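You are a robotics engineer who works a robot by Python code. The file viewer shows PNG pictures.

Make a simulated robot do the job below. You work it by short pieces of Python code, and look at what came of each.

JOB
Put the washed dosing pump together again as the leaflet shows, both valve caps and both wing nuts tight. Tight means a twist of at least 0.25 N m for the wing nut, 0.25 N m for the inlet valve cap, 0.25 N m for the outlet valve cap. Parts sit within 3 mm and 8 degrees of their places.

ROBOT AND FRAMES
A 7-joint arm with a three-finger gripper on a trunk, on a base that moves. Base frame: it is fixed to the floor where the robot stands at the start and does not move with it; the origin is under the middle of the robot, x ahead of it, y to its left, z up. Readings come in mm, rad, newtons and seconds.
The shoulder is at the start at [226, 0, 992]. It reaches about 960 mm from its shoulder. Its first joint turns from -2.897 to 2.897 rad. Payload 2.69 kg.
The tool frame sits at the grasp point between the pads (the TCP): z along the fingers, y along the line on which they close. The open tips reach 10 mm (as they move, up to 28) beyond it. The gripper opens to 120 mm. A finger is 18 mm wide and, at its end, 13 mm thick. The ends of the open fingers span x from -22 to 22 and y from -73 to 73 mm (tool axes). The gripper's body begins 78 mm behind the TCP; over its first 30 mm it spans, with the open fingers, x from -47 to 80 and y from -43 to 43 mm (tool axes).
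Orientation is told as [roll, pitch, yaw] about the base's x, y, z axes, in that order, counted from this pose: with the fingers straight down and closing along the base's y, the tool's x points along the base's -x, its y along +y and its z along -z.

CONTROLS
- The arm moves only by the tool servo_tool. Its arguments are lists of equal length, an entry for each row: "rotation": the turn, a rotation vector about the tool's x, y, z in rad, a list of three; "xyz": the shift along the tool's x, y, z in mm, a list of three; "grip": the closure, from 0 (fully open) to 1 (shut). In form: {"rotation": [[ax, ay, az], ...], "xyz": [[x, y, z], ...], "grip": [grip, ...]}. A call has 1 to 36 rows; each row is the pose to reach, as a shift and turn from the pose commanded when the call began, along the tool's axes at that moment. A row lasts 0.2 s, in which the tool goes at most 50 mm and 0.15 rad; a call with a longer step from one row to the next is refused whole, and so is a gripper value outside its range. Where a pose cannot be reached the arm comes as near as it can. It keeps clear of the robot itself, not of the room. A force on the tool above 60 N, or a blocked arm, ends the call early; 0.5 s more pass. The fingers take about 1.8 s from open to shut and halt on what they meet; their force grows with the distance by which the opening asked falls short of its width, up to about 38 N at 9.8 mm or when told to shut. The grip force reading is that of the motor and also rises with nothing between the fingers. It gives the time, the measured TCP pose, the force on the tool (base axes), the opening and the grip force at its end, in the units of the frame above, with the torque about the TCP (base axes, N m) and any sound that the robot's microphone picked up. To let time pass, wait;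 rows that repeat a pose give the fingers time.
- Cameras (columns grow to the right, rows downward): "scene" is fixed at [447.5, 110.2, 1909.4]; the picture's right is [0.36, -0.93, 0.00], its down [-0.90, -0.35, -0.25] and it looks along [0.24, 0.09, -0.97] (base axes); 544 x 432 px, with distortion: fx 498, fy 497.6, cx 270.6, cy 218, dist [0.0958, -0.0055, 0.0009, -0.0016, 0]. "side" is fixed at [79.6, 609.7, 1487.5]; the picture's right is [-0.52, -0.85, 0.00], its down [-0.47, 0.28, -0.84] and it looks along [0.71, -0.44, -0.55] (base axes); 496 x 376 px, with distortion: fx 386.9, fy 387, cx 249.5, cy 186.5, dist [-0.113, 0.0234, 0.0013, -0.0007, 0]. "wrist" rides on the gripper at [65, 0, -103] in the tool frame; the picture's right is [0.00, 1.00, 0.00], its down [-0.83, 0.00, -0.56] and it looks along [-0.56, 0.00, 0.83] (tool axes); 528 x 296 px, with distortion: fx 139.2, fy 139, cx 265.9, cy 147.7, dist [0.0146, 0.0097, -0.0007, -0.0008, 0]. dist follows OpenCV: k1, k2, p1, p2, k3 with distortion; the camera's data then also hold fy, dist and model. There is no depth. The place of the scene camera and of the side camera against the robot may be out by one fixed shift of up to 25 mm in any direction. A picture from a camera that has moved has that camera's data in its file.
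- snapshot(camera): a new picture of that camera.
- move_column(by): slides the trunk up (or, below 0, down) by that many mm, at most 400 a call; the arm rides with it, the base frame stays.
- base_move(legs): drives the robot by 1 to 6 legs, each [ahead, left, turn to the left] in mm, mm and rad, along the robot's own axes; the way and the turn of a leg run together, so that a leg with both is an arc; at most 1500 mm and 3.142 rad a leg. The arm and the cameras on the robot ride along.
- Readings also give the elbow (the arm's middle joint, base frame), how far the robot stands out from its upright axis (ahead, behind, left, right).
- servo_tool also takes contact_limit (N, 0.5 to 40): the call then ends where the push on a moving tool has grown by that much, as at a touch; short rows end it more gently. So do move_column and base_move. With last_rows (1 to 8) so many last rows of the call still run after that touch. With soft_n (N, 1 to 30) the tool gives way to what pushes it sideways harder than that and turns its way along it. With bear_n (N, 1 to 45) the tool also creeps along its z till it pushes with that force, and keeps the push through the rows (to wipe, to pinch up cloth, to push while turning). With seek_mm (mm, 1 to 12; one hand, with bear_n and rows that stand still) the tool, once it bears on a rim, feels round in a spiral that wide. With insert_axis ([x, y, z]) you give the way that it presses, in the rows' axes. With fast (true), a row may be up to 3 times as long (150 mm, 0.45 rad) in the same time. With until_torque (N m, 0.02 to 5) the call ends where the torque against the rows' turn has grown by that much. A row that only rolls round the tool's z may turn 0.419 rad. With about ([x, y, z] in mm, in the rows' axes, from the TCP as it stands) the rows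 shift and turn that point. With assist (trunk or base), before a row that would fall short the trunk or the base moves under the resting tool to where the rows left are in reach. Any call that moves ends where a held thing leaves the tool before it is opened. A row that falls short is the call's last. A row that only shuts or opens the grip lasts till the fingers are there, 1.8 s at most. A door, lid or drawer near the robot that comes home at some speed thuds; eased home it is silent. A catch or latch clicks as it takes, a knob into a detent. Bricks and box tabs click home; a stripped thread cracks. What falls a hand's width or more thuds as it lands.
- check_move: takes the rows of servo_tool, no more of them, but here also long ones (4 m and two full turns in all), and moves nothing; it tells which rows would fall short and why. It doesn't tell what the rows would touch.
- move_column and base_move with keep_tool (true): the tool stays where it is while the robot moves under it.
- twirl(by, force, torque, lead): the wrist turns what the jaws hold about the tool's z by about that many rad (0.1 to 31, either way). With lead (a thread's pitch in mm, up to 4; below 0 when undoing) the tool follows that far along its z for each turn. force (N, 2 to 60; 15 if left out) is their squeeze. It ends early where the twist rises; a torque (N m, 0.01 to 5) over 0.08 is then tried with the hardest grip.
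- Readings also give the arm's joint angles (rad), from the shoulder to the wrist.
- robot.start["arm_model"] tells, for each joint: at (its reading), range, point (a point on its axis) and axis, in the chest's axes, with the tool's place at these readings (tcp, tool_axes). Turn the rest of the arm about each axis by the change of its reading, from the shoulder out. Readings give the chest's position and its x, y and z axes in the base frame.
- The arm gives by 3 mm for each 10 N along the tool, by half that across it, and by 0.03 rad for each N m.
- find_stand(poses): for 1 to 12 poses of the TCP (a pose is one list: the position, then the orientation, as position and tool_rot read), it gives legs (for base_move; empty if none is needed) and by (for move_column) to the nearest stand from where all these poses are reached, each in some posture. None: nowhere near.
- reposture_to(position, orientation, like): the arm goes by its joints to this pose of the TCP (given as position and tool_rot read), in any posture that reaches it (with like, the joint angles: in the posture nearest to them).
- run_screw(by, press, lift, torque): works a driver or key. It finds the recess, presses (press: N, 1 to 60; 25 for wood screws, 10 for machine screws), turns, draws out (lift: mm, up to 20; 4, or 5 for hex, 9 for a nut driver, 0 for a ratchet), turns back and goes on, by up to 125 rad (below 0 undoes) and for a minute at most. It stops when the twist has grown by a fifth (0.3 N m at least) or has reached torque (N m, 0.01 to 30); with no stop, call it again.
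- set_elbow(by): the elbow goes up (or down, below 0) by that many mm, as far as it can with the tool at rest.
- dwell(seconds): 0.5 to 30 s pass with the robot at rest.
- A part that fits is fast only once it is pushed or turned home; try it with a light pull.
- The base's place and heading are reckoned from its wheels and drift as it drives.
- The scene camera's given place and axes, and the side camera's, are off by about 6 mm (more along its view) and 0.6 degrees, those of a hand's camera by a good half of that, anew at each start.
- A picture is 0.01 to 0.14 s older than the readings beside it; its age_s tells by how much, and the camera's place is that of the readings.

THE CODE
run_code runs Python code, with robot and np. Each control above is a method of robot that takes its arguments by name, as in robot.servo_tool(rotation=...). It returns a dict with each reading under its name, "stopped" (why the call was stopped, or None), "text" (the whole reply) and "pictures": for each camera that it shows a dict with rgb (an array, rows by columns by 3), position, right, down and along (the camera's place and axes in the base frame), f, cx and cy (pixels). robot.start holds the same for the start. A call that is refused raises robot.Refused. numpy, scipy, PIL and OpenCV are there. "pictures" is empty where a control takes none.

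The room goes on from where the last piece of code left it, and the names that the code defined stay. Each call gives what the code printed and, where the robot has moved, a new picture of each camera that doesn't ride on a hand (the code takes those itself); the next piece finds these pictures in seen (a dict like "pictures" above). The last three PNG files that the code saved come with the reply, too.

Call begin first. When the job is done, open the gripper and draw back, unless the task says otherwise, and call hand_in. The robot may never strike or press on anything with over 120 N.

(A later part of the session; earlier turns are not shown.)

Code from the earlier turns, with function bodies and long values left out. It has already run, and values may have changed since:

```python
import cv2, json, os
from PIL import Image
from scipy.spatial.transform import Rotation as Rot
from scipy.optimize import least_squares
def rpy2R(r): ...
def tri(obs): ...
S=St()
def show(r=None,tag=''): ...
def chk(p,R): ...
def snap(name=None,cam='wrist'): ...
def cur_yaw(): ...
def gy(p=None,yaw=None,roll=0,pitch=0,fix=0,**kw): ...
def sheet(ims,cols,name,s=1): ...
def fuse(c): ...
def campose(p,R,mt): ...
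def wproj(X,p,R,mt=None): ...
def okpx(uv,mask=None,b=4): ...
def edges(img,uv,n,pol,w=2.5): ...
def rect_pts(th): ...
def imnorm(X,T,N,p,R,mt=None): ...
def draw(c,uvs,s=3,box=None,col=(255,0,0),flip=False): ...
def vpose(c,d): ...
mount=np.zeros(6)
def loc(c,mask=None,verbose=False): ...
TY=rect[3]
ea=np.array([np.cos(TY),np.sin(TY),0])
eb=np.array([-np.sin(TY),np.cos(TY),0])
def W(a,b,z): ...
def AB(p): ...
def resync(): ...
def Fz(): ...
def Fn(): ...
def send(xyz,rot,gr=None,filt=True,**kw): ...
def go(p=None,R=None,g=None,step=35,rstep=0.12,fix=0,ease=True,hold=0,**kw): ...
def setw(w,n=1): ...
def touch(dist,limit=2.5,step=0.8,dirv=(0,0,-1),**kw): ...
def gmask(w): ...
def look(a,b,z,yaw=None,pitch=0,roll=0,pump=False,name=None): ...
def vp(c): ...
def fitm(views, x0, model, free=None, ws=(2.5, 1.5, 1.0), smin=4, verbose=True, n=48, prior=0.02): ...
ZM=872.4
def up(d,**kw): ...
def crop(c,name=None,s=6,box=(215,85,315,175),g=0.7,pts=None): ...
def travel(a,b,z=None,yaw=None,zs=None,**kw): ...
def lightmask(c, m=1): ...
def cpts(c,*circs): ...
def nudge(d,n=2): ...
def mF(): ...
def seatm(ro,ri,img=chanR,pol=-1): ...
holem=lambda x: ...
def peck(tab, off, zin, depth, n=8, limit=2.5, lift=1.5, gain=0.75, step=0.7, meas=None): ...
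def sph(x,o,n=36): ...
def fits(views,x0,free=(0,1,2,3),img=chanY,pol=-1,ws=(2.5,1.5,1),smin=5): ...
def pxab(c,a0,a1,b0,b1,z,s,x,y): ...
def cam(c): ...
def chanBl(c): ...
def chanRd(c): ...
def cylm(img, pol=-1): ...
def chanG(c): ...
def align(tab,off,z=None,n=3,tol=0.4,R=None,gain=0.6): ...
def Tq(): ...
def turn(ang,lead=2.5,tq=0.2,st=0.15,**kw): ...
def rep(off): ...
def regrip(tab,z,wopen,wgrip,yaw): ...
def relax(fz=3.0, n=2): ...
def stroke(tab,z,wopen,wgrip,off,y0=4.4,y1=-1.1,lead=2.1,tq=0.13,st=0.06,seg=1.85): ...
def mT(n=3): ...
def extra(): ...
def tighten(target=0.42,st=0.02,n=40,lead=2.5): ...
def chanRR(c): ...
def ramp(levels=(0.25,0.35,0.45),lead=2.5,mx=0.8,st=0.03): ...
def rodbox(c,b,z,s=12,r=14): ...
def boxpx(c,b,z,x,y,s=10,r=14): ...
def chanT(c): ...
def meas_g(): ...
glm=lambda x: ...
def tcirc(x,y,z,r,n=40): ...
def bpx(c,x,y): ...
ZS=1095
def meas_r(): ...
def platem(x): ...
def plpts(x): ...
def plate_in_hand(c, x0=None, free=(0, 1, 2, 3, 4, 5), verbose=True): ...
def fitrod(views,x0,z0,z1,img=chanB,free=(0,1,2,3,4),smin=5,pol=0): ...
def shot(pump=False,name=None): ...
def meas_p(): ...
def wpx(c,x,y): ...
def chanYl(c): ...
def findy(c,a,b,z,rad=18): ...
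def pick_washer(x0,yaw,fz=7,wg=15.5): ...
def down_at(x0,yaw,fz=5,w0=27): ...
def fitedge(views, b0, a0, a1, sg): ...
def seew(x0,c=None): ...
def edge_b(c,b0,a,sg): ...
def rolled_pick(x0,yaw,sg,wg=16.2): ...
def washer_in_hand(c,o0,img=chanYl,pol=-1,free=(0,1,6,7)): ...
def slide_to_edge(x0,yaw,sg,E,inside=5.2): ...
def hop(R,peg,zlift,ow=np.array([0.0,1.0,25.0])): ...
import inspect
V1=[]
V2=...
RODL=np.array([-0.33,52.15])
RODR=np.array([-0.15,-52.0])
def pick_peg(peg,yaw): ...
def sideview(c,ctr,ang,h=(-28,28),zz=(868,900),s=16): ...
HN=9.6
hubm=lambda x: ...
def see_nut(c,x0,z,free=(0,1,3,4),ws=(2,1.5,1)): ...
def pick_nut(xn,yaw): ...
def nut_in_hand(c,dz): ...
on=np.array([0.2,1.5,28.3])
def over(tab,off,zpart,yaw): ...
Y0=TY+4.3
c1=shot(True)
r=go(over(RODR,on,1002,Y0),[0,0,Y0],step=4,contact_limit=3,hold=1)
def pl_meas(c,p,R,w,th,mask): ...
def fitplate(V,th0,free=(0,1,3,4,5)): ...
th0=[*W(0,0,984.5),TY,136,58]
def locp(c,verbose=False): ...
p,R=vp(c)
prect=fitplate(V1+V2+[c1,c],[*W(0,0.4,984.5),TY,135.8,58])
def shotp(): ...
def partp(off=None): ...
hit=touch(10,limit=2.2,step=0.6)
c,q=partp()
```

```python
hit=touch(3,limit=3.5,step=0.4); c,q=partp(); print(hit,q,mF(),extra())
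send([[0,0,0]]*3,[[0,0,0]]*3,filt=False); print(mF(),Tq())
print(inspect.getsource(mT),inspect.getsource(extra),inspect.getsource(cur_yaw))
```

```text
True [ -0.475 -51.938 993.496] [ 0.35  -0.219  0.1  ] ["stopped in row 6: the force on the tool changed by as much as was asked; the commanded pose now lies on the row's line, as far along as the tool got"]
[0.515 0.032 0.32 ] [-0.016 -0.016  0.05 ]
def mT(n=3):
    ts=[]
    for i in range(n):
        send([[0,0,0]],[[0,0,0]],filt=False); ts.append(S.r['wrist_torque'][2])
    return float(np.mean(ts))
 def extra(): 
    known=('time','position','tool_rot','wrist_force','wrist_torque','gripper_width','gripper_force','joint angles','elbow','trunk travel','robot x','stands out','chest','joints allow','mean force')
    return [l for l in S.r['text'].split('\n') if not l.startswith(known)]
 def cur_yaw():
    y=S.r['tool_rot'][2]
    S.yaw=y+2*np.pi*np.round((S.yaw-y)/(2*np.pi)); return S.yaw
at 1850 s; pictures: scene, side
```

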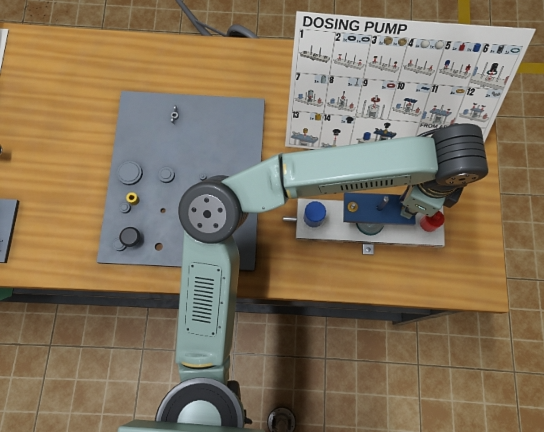

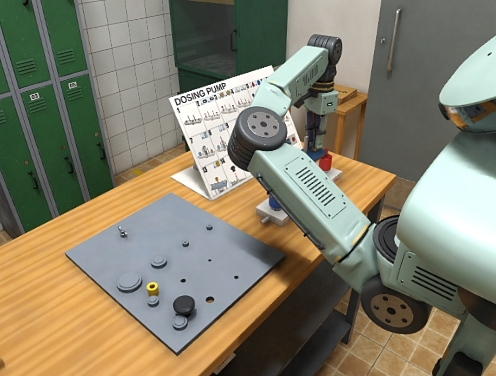

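```python
def turn2(ang,lead,off,tq=0.12,st=0.1,**kw):
    n=int(np.ceil(abs(ang)/st)); y0=cur_yaw(); o=np.array([off[0],off[1],0.])
    rot=[[0,0,float(ang*(i+1)/n)] for i in range(n)]
    xyz=[list(map(float,o-Rot.from_rotvec(r_).apply(o)+[0,0,lead*r_[2]/2/np.pi])) for r_ in rot]
    if tq: kw['until_torque']=tq
    r=send(xyz,rot,filt=False,**kw)
    S.yaw=y0-ang*(0.5 if r['stopped'] else 1); cur_yaw()
    return r
def repn():
    st=S.r['stopped']; ex=extra(); f=np.array(S.r['wrist_force']); T=Tq(); c,q=partp()
    print('yaw %.2f'%(cur_yaw()-TY),'nut',q.round(2),'F',np.array([f@ea,f@eb,f[2]]).round(1),'T',T.round(2),'w',S.r['gripper_width'],[e[:110] for e in ex])
    return c,q
nudge((0,0,-1.0),1); print(mF()); ims=[]
for i in range(4):
    r=turn2(0.8,2.0,on); c,q=repn(); ims.append(crop(c,s=7,box=(230,90,300,160)))
    if r['stopped'] or Fn()>10: break
sheet(ims,4,'a.png')
```

```text
[ 0.575 -0.397  2.67 ]
yaw 3.51 nut [ -0.51 -51.96 993.84] F [ 0.8 -2.8  2.7] T [-0.1  -0.01  0.05] w 14.4 []
yaw 2.70 nut [ -0.21 -52.78 993.95] F [-0.  -3.4  2.9] T [-0.08 -0.01  0.02] w 14.4 []
yaw 1.90 nut [ -0.84 -52.33 993.46] F [-2.1 -3.5  2.5] T [-0.05  0.04  0.05] w 14.4 []
yaw 1.10 nut [ -1.02 -51.75 992.77] F [-2.9  0.6  3.1] T [0.04 0.12 0.06] w 14.4 []
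at 1858 s; pictures: scene, side, a.png
```

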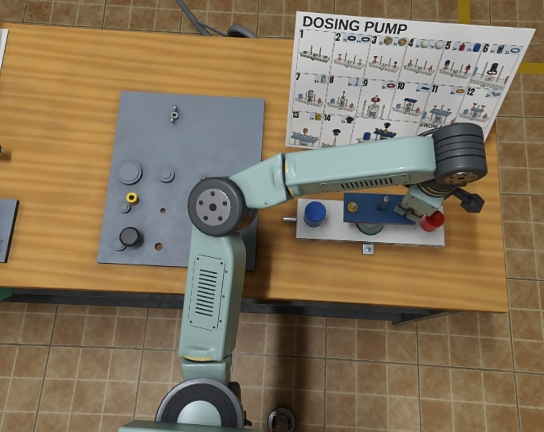

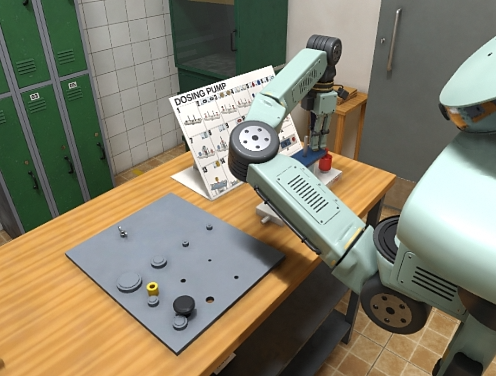

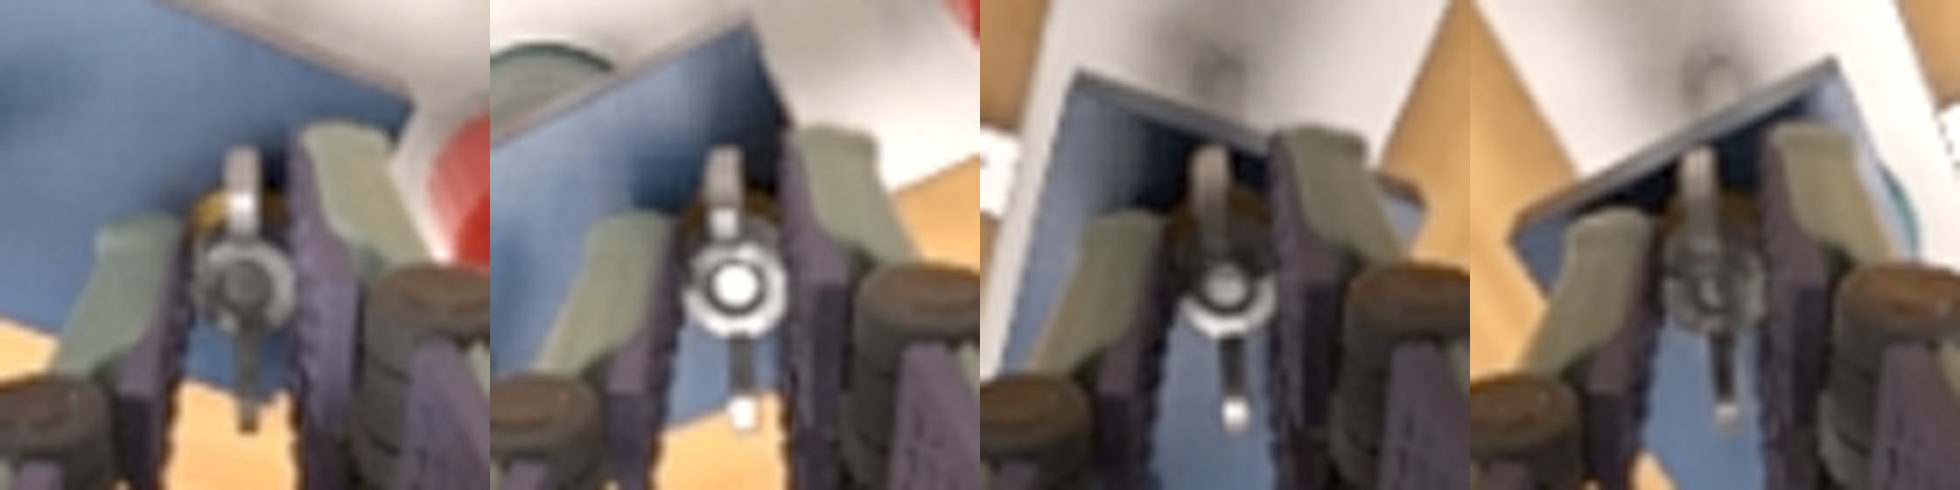

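```python
relax(3.0); setw(9.5,2); print(S.r['gripper_force'])
for i in range(2):
    r=turn2(1.0,2.0,on); c,q=repn()
    if r['stopped'] or Fn()>10: break
relax(0.0); c0,q=repn()
setw(25,2); resync(); c1=shotp()
up(23,step=5); c2=shotp()
sheet([crop(c,s=9,box=(230,85,300,160)) for c in(c0,c1,c2)],3,'a.png'); show()
```

```text
14.8
yaw 0.10 nut [ -0.78 -51.79 992.32] F [-0.6  2.3  2.4] T [ 0.04 -0.    0.01] w 14.4 []
yaw -0.90 nut [ -0.32 -51.58 991.26] F [1.9 0.9 2.6] T [-0.02 -0.09  0.02] w 14.4 []
yaw -0.90 nut [ -0.03 -51.64 991.3 ] F [-0.   0.3 -0.4] T [ 0.04 -0.1   0.  ] w 14.4 []
 t 1871.6 p [772.2, -51.9, 1043.6] rot [0.002, -0.001, -0.587] F [-0.4, -0.7, 0.6] T [0.0, -0.02, 0.01] w 24.7 gf 0.2 stop None
   | joints allow a turn about the tool's z of: [0.349, -5.585]
at 1872 s; pictures: scene, side, a.png
```

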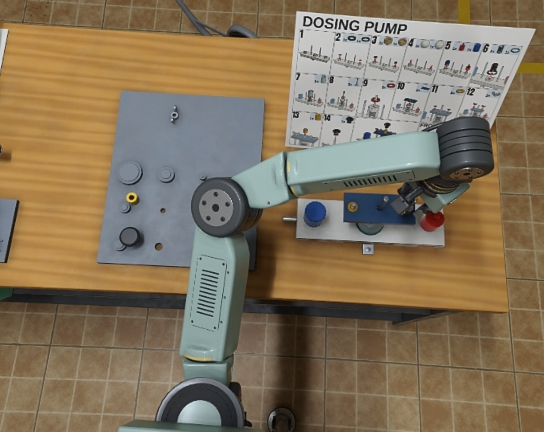

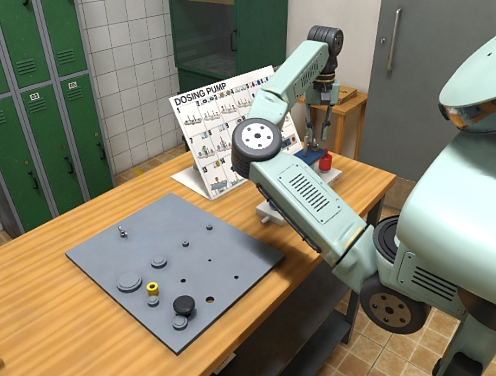

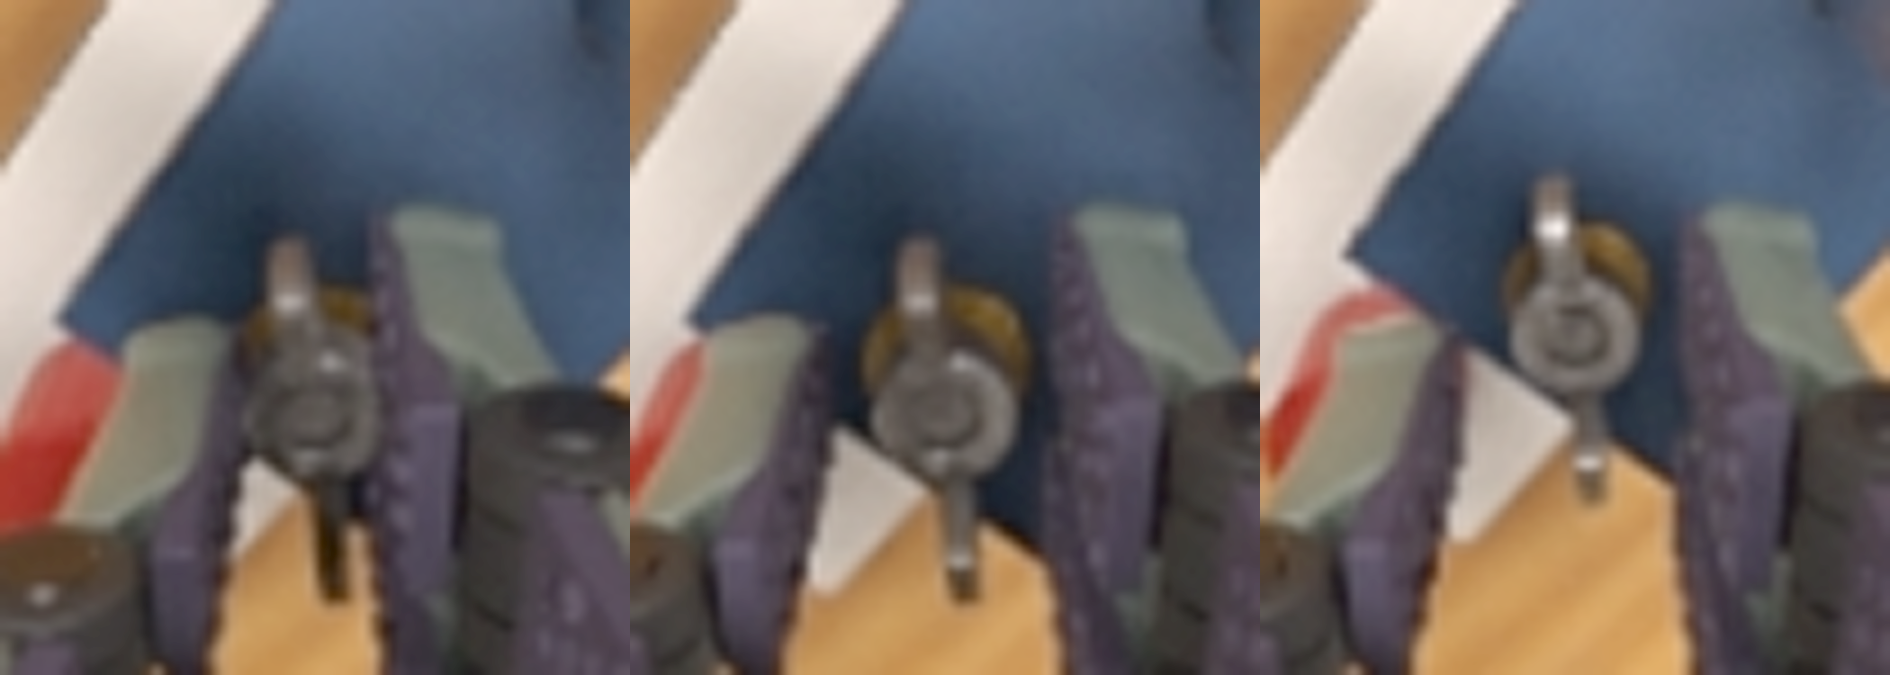

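```python
def nut_regrip(tab,zn,yaw,wg=9.5):
    # from the lifted, open state
    off=np.array([0.2,1.4,28.7])
    r=gy(over(tab,off,zn+23,yaw),yaw,rstep=0.14,fix=1); assert not r['stopped']
    r=go(over(tab,off,zn+3,yaw),[0,0,yaw],step=4,contact_limit=4); assert not r['stopped'],r['stopped']
    c,q=partp(off); e=np.r_[tab,zn]-q
    nudge((0.7*e[0],0.7*e[1],e[2]),2); assert Fn()<5,S.r['wrist_force']
    c1=shotp()
    setw(19); setw(wg,2); print('  regrip F',mF().round(1),'w',S.r['gripper_width'],'gf',S.r['gripper_force'])
    return c1,off
def nut_stroke(tab,zn,yaw,yend=-0.9,lead=2.0,tq=0.12,st=0.08):
    c1,off=nut_regrip(tab,zn,yaw); relax(2.0); c,q=partp(off); on[:]=off; on[2]=c['p'][2]-zn
    while cur_yaw()-TY>yend+0.05:
        r=turn2(min(1.1,cur_yaw()-TY-yend),lead,on,tq,st); stop=r['stopped']; c,q=repn()
        if stop or Fn()>12: return True,q,[c1,c]
        if np.linalg.norm(S.r['wrist_force'][:2])>3.5 or abs(Fz()-2)>3: relax(2.0)
    relax(0.0); setw(25,2); resync(); up(23,step=5)
    return False,q,[c1,c]
zn=991.5
stop,q,cs_=nut_stroke(RODR,zn,TY-0.9+np.pi+0.12); print(stop,q)
c2=shotp()
sheet([crop(c,s=9,box=(230,85,300,160)) for c in cs_+[c2]],3,'a.png'); show()
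```

```text
regrip F [-2.  -1.5  0.1] w 14.5 gf 15.1
yaw 1.26 nut [ -0.64 -51.84 991.37] F [-3.  -0.4  1.6] T [0.02 0.   0.05] w 14.5 []
yaw 0.16 nut [ -0.72 -51.81 991.03] F [1.  1.2 2.2] T [-0.01  0.    0.06] w 14.5 []
yaw -0.90 nut [ -0.15 -51.8  990.56] F [-1.8  2.6  0.5] T [0.04 0.01 0.04] w 14.5 []
False [ -0.147 -51.798 990.557]
 t 1903.3 p [771.3, -50.7, 1041.9] rot [0.003, -0.002, -0.59] F [1.0, 0.0, -0.4] T [-0.01, -0.02, -0.01] w 24.6 gf 0.0 stop None
   | joints allow a turn about the tool's z of: [0.349, -5.585]
at 1903 s; pictures: scene, side, a.png
```

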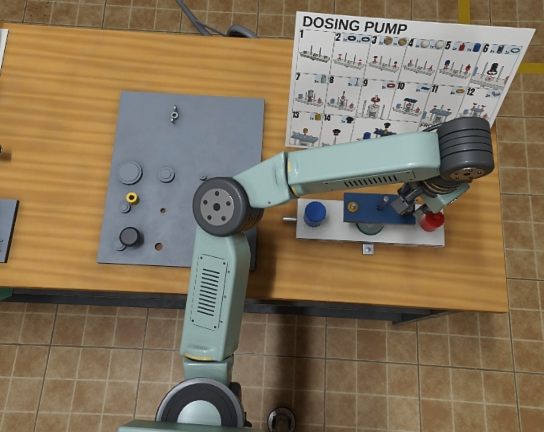

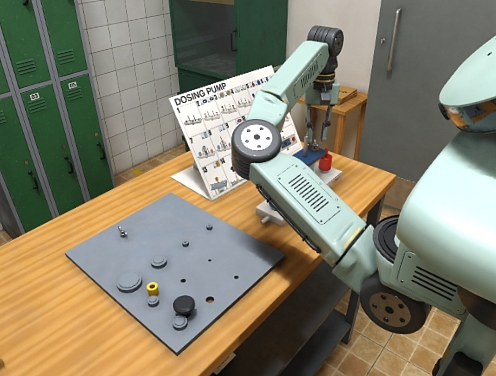

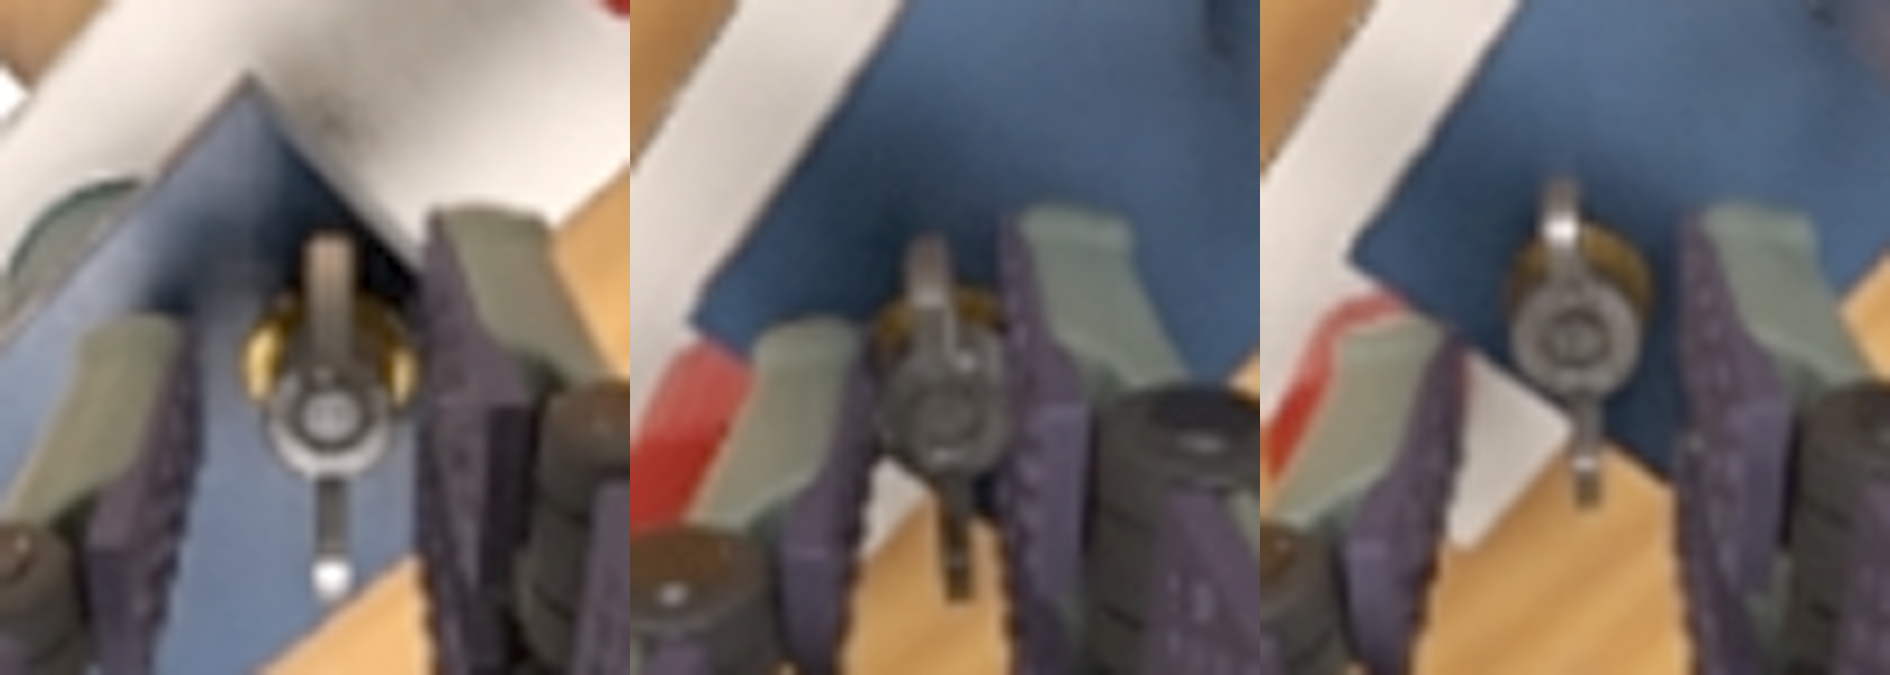

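```python
ims=[]; zn=990.6
for k in range(3):
    stop,q,cs_=nut_stroke(RODR,zn,TY-0.9+np.pi+0.1); print(k,stop,q); zn-=1.0
    ims+=[crop(c,s=7,box=(230,85,300,160)) for c in cs_]
    if stop: break
sheet(ims,3,'a.png'); show()
```

```text
regrip F [-0.6 -0.7  0. ] w 14.3 gf 15.4
yaw 1.24 nut [ -0.7 -52.1 990.1] F [ 0.2 -0.1  3. ] T [-0.02  0.04  0.  ] w 14.3 []
yaw 0.14 nut [ -0.44 -51.82 989.43] F [2.2 0.  1.3] T [ 0.   -0.09  0.03] w 14.3 []
yaw -0.90 nut [ -0.49 -51.59 989.  ] F [2.9 0.2 0.1] T [-0.03 -0.03  0.08] w 14.3 []
0 False [ -0.492 -51.59  989.003]
  regrip F [-0.6 -0.2  0.2] w 14.1 gf 15.4
yaw 1.24 nut [ -0.7  -52.63 990.14] F [-2.4 -1.   1.8] T [-0.03  0.04  0.02] w 14.1 []
yaw 0.14 nut [ -0.3  -51.91 989.47] F [-4.2  3.2  0.5] T [0.07 0.1  0.01] w 14.1 []
yaw -0.89 nut [ -0.34 -51.56 988.77] F [ 3.1 -0.8  3.7] T [ 0.01 -0.06  0.07] w 14.1 []
1 False [ -0.341 -51.561 988.773]
  regrip F [-1.  -0.9 -0.1] w 14.3 gf 15.8
yaw 1.24 nut [ -0.45 -52.83 989.36] F [-2.7 -0.8  1.7] T [-0.01  0.04  0.04] w 14.3 []
yaw 0.13 nut [ -0.49 -51.89 988.96] F [-2.9  3.6  3.1] T [0.08 0.05 0.02] w 14.3 []
yaw -0.89 nut [ -0.53 -51.45 988.22] F [ 0.2 -0.5  3.3] T [-0.02  0.04  0.06] w 14.3 []
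2 False [ -0.531 -51.45  988.221]
 t 1996.0 p [771.0, -53.2, 1038.8] rot [-0.001, -0.003, -0.586] F [0.6, -0.5, -0.3] T [0.0, 0.0, 0.0] w 24.8 gf 0.0 stop None
   | joints allow a turn about the tool's z of: [0.349, -5.585]
at 1996 s; pictures: scene, side, a.png
```

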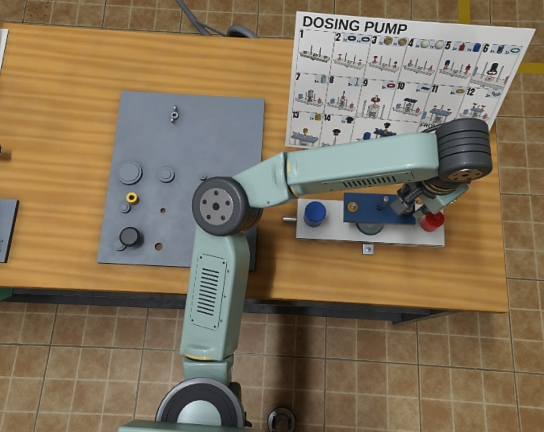

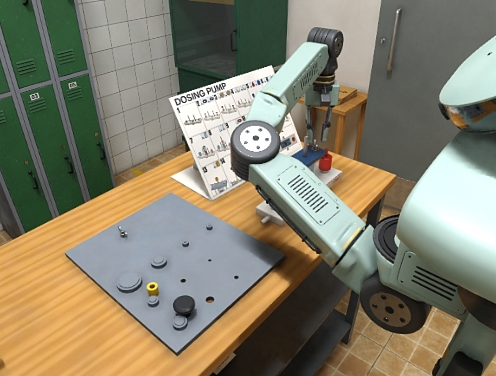

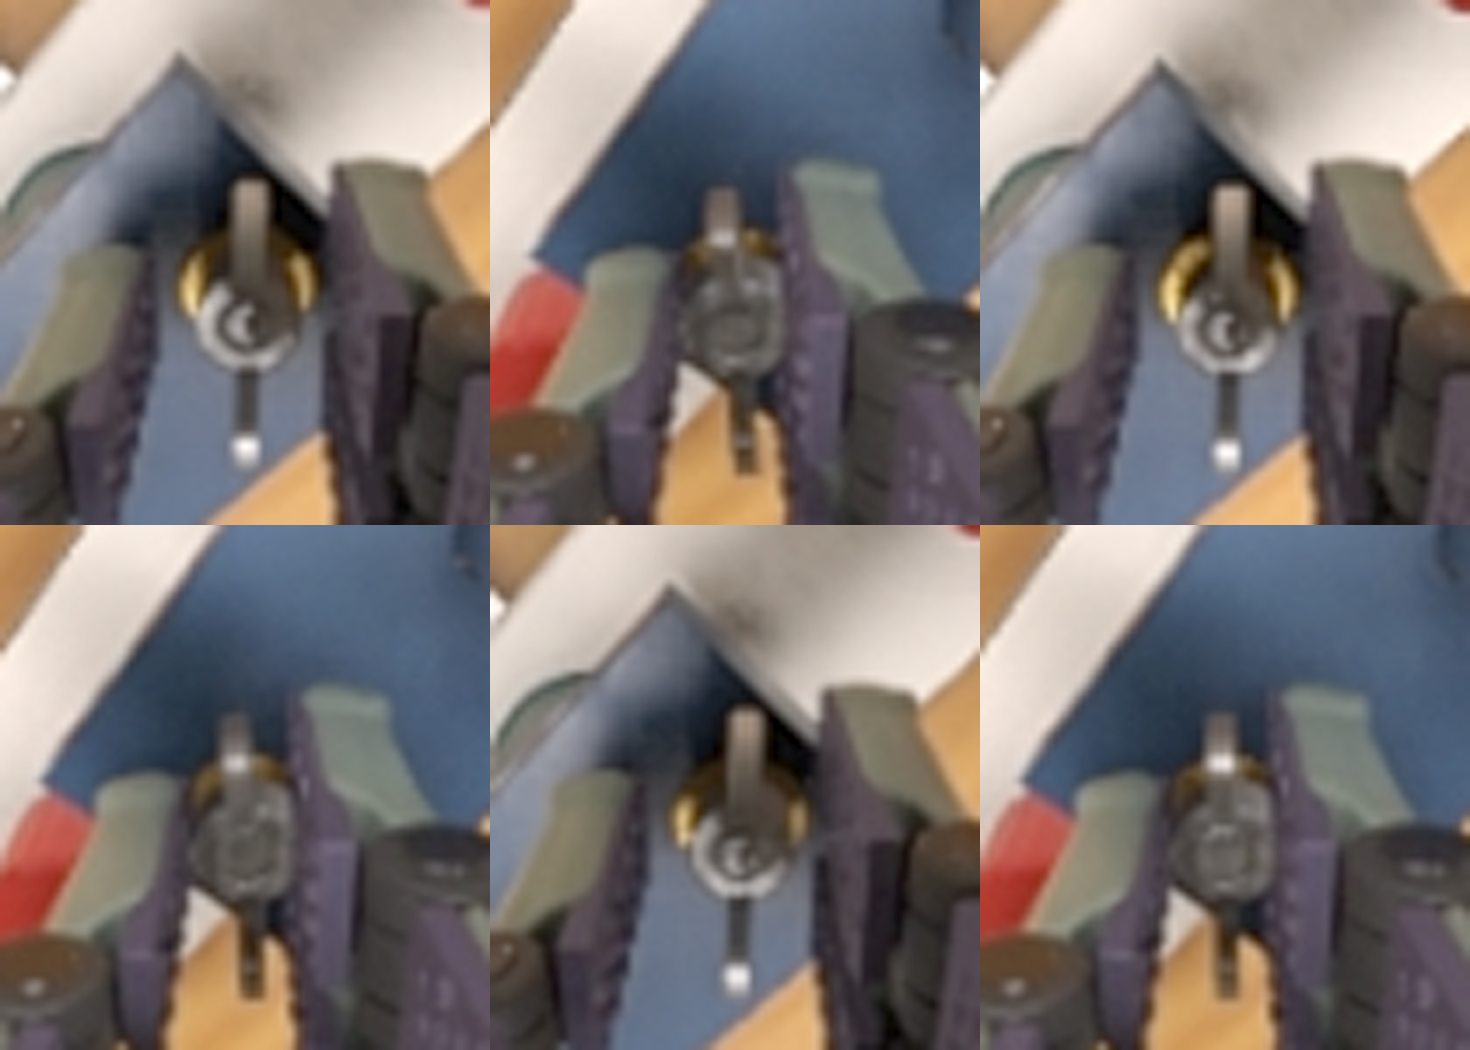

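```python
RIGHT=dict(z=987.8,yaw=TY+2.31)
print(chk(W(224,441,900),[0,0,TY+0.1]),chk(W(224,441,ZS),[0,0,TY+0.3]))
travel(224,441,None,TY+0.5); setw(60); VM=[]
gy(W(224,441,960),TY+0.3)
for yw in (TY+0.3,TY+1.57,TY+3.1): VM.append(look(224,441,927,yw))
for c in VM: c['mask']=lightmask(c)
sheet([crop(c,s=9,box=(230,90,300,160)) for c in VM],3,'a.png'); show()
```

```text
every row is in reach every row is in reach
 t 2013.2 p [833.8, 488.8, 928.8] rot [0.0, -0.001, -2.873] F [0.1, -1.1, 1.0] T [-0.01, -0.02, 0.02] w 59.7 gf 0.0 stop None
   | joints allow a turn about the tool's z of: [3.142, -2.793]
at 2013 s; pictures: scene, side, a.png
```

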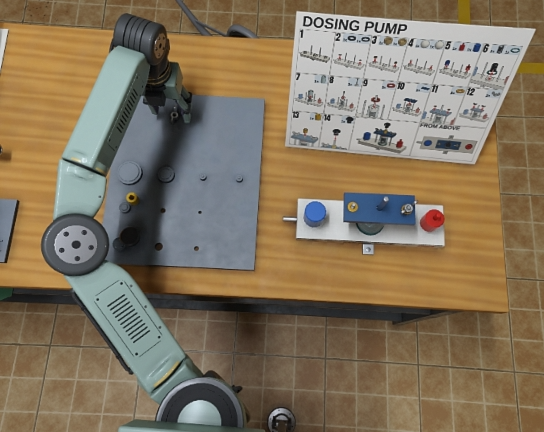

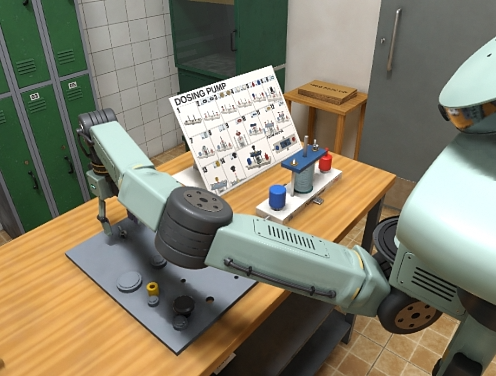

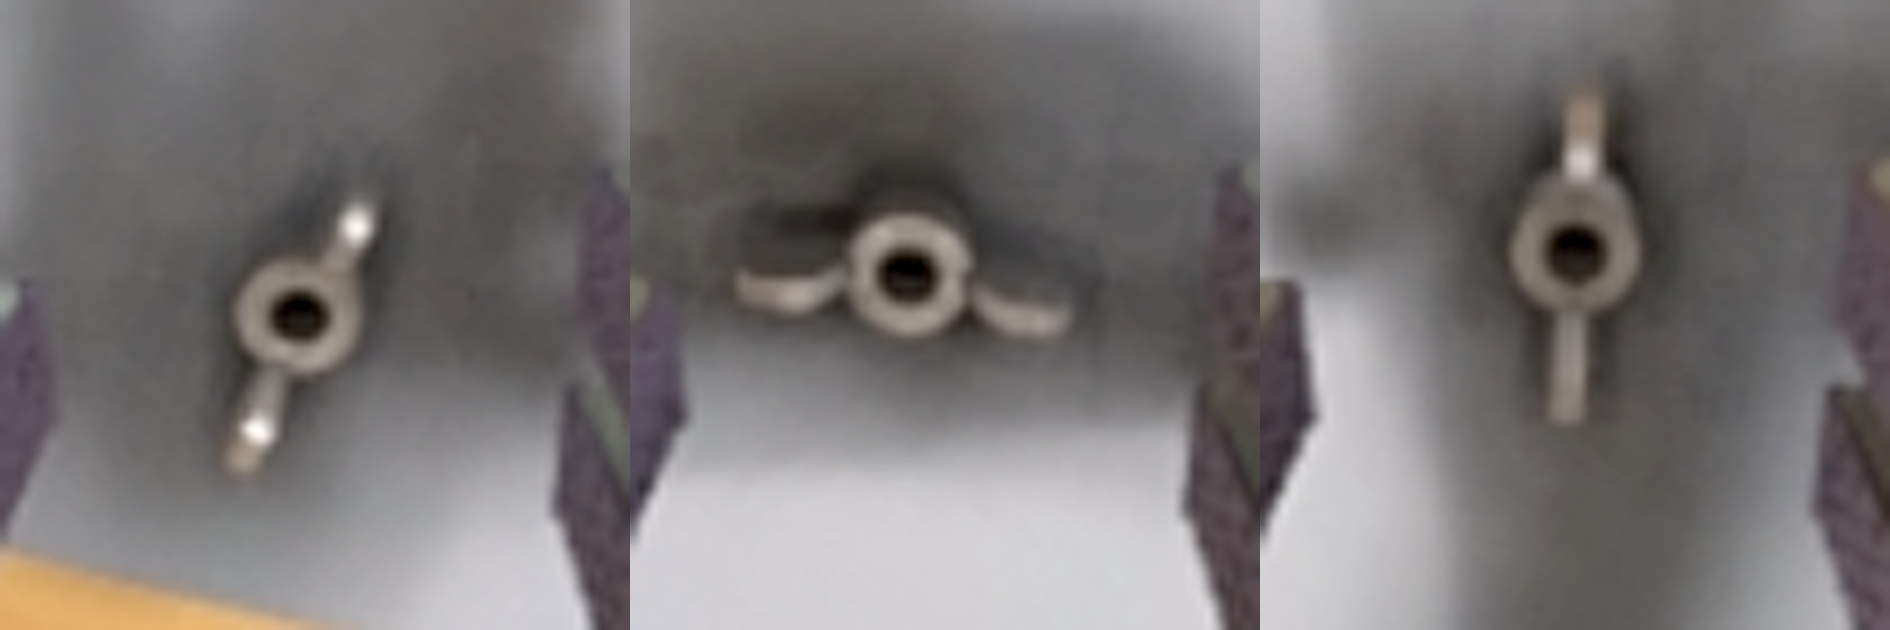

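```python
pts=[(263.2,125.0),(261.1,120.6),(265.1,117.9)]
Pn,e=tri([(cam(c),np.array(u)-0.5) for c,u in zip(VM,pts)]); q=AB(Pn); print(q,e)
xm=fitm(VM,[q[0],q[1],882,7.9,4.1],hubm,ws=(2,1.5,1))
t1=[(270.3,112.5),(278.8,125.3),(264.2,136.5)]; t2=[(256.7,142.3),(242.2,121.5),(266.2,100.2)]
tt=[AB(tri([(cam(c),np.array(u)-0.5) for c,u in zip(VM,t)])[0]) for t in(t1,t2)]; ang=np.arctan2(*(tt[1]-tt[0])[[1,0]]); print(tt,ang)
assert abs(ang+0.1)<0.08
c=pick_nut(xm,TY+np.pi+ang)
x=see_nut(c,xm,ZM+HN); o=c['Rr'].T@(W(*x[:3])-c['p']); print('off',o)
crop(c,'a.png',s=10,box=(230,90,300,160)); show()
```

```text
[228.177 440.459 880.31 ] [array([-0.5, -0.7]), array([-0.7,  0.4]), array([-0.3,  0.3])]
fit [227.91 440.22 880.29   8.09   4.14] n 238 med 0.16
[array([208.209, 442.513, 888.767]), array([249.531, 438.576, 887.085])] -0.0949902890466398
fit [228.3  439.04 882.     7.82   4.35] n 87 med 0.1
off [ 0.556  1.578 23.025]
True tcp [228.425 439.653 899.808] [ 0.093  0.285 -0.3  ]
fit [227.96 439.15 882.     8.03   4.2 ] n 92 med 0.06
off [-0.44   0.534 17.807]
 t 2022.0 p [838.0, 488.1, 900.2] rot [0.001, 0.0, -2.918] F [0.0, 0.3, -0.3] T [0.01, -0.03, 0.05] w 25.7 gf 0.1 stop stopped in row 13: the force on the tool changed by as much as was asked; the commanded pose now lies on the row's line, as far along as the tool got
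   | joints allow a turn about the tool's z of: [3.142, -2.793]
   | stopped in row 13: the force on the tool changed by as much as was asked; the commanded pose now lies on the row's line, as far along as the tool got
at 2022 s; pictures: scene, side, a.png
```

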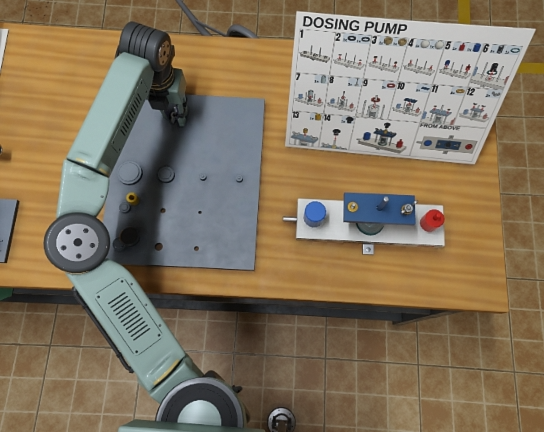

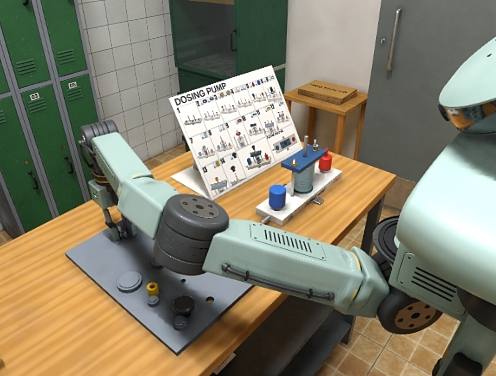

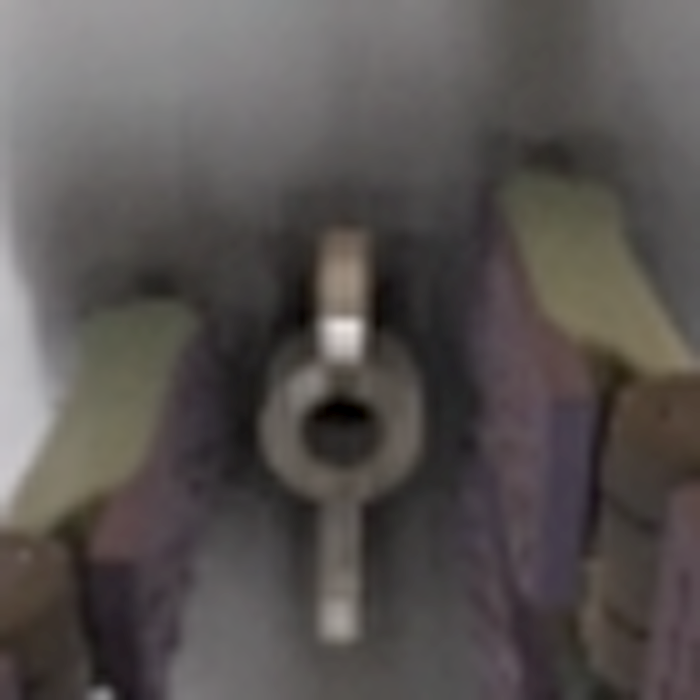

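```python
e=c['Rr']@np.array([o[0],o[1]-1.2,0])
nudge((0.8*e@ea,0.8*e@eb,1.0),1)
setw(19,2); setw(10.5,2); print(S.r['gripper_width'],S.r['gripper_force'],mF())
c0=shot(); dz=c0['p'][2]-ZM; print('dz',dz)
nut_in_hand(c0,dz)
up(12,step=3); c1=shot(); nut_in_hand(c1,dz)
sheet([crop(c,s=10,box=(230,90,300,160)) for c in(c0,c1)],2,'a.png'); show()
```

```text
14.4 12.0 [-0.079  0.015  0.51 ]
dz 27.81937028760001
fit [227.89 439.03 882.     8.06   4.26] n 63 med 0.07
  nut in hand [-0.46  1.54 27.82]
fit [230.24 439.43 894.17   9.69   2.32] n 73 med 0.21
  nut in hand [ 1.89  1.52 27.82]
 t 2025.8 p [837.3, 490.1, 911.9] rot [0.001, 0.001, -2.927] F [-0.6, -0.1, -0.2] T [0.0, 0.01, -0.03] w 14.4 gf 11.9 stop None
   | joints allow a turn about the tool's z of: [3.142, -2.793]
at 2026 s; pictures: scene, side, a.png
```

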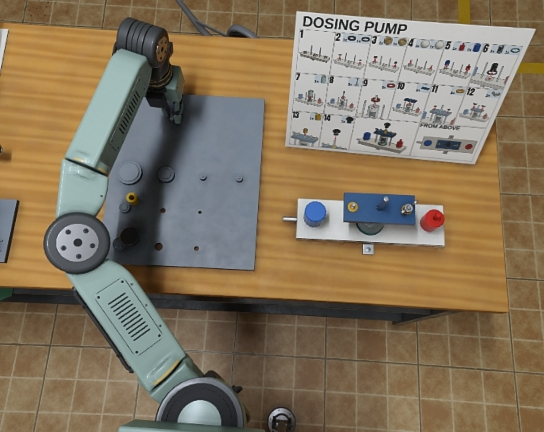

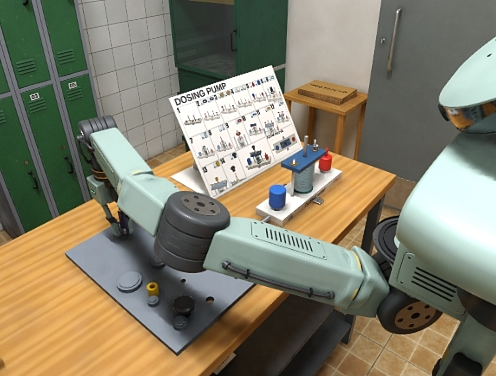

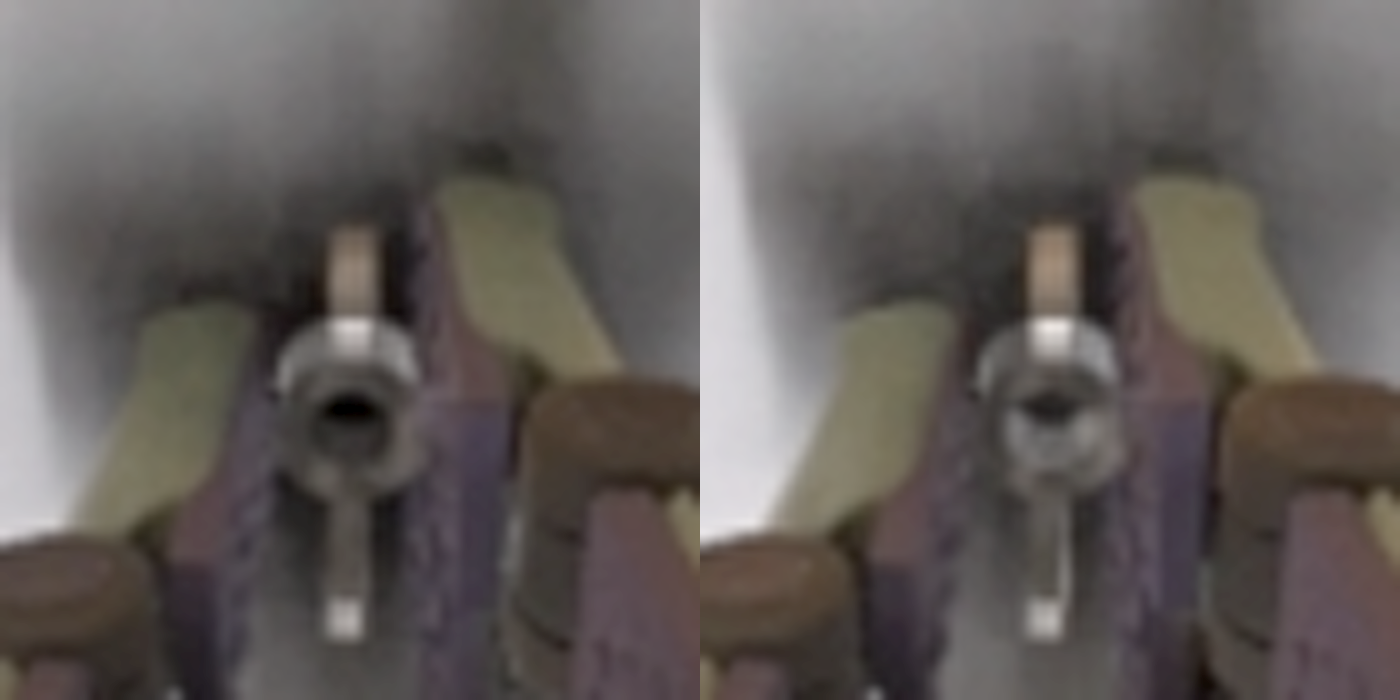

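```python
on=np.array([-0.2,1.5,27.9])
up(1,step=1)
travel(100,300,None,TY+3.05,step=25)
Y0=TY+4.3
gy(over(RODL,on,ZS-28,Y0),Y0,step=25)
r=go(over(RODL,on,1020,Y0),[0,0,Y0],step=8,contact_limit=4,hold=1); print(r['stopped'])
c1=shotp()
r=go(over(RODL,on,1002,Y0),[0,0,Y0],step=4,contact_limit=3,hold=1); print(r['stopped'])
for i in range(3):
    c,q=partp(); c_=dict(c); loc(c_,c['mask']); q2=AB(c_['p']+c_['Rr']@on); e=RODL-(q[:2]+q2[:2])/2; print(q,q2,e)
    if np.linalg.norm(e)<0.4: break
    nudge((0.7*e[0],0.7*e[1],0),1)
hit=touch(11,limit=2.2,step=0.6)
ok,c,q=peck(RODL,on,995,7,n=4,limit=2.2,lift=1.0,step=0.6,meas=partp); print(ok,q,mF())
sheet([crop(cc,s=10,box=(230,90,300,160),pts=cpts(cc,(*RODL,999,3.5),(*RODL,986.5,10))) for cc in(c1,c)],2,'a.png'); show()
```

```text
None
None
[  -0.832   52.262 1002.842] [  -0.731   52.361 1002.486] [ 0.452 -0.162]
[   0.161   51.673 1002.356] [   0.302   52.223 1002.081] [-0.561  0.202]
[  -0.699   51.589 1001.767] [  -0.286   51.724 1001.603] [0.162 0.494]
  peck 0 part [ -0.43  51.44 991.46] err [0.1  0.71] F [ 0.8 -1.6  0.4] w 14.4
True [ -0.432  51.444 991.463] [ 0.266 -1.769  0.4  ]
 t 2045.9 p [739.3, 48.8, 1019.0] rot [-0.001, 0.002, -1.671] F [0.8, -1.6, 0.4] T [0.0, -0.01, -0.01] w 14.4 gf 12.9 stop None
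   | joints allow a turn about the tool's z of: [5.585, -0.349]
at 2046 s; pictures: scene, side, a.png
```

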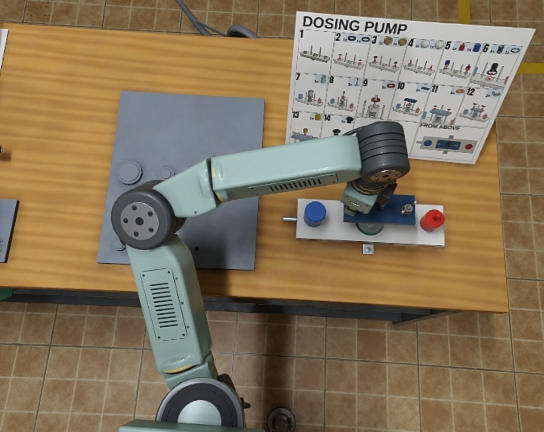

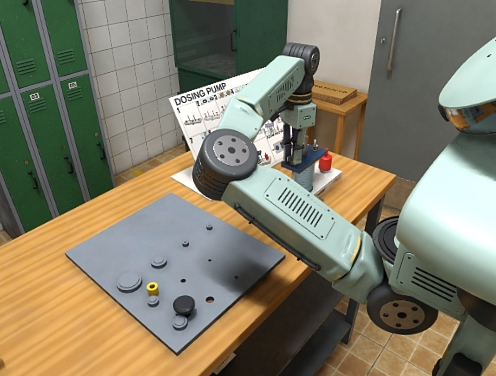

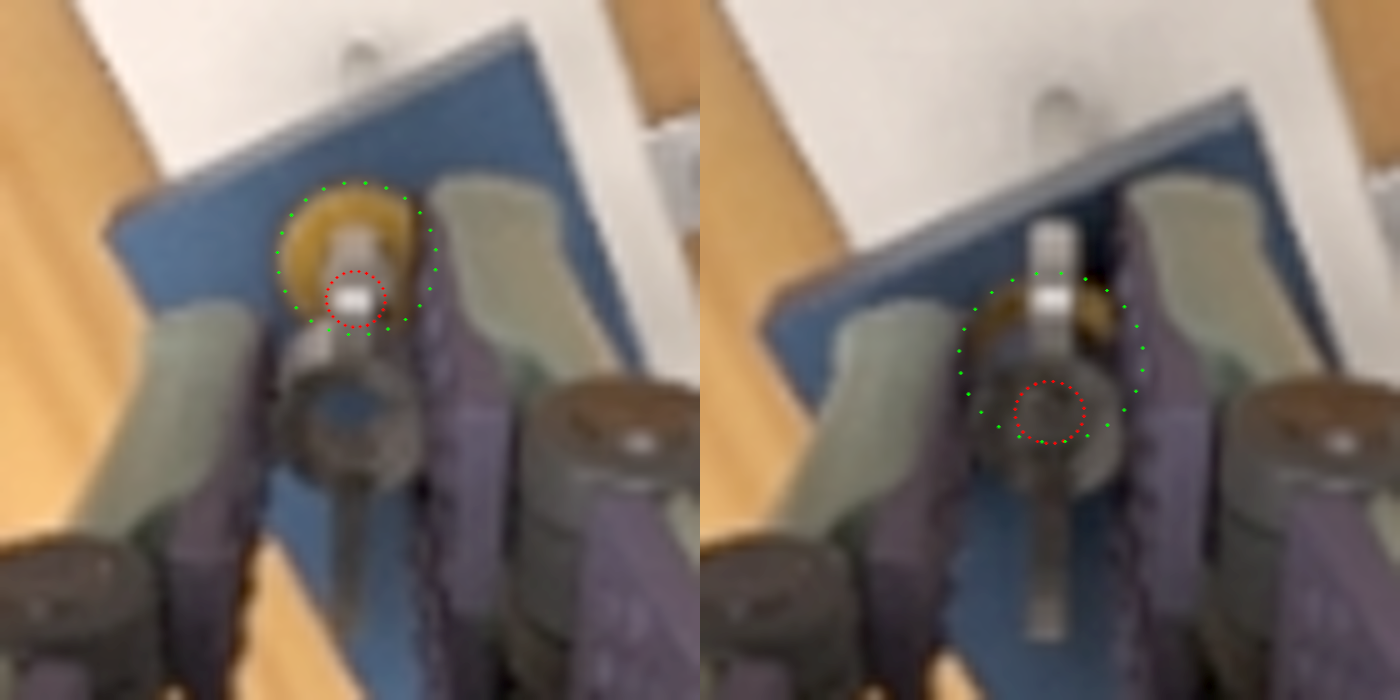

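```python
print(extra())
relax(0.0)
hit=touch(3,limit=3.5,step=0.4); c,q=partp(); print(hit,q,mF(),extra())
if hit:
    nudge((0,0,-0.9),1); print(mF()); ims=[]
    setw(9.5,2)
    for i in range(4):
        r=turn2(0.8,2.0,on); c,q=repn(); ims.append(crop(c,s=7,box=(230,90,300,160)))
        if r['stopped'] or Fn()>10: break
    sheet(ims,4,'a.png')
```

```text
[]
True [ -0.389  51.48  991.456] [ 0.128 -0.252  0.2  ] ["stopped in row 6: the force on the tool changed by as much as was asked; the commanded pose now lies on the row's line, as far along as the tool got"]
[0.444 0.266 1.99 ]
yaw 3.51 nut [ -0.49  51.81 991.35] F [ 0.3 -2.   2.5] T [-0.06  0.04  0.04] w 14.4 []
yaw 2.70 nut [ -0.38  52.1  990.74] F [-2.3 -2.   1.5] T [-0.02  0.05  0.02] w 14.4 []
yaw 1.90 nut [ -0.32  51.44 991.09] F [-2.9 -1.6  2.3] T [-0.04  0.02  0.03] w 14.4 []
yaw 1.10 nut [  0.03  52.15 990.57] F [-3.  0.  5.] T [-0.04  0.05  0.05] w 14.4 []
at 2057 s; pictures: scene, side, a.png
```

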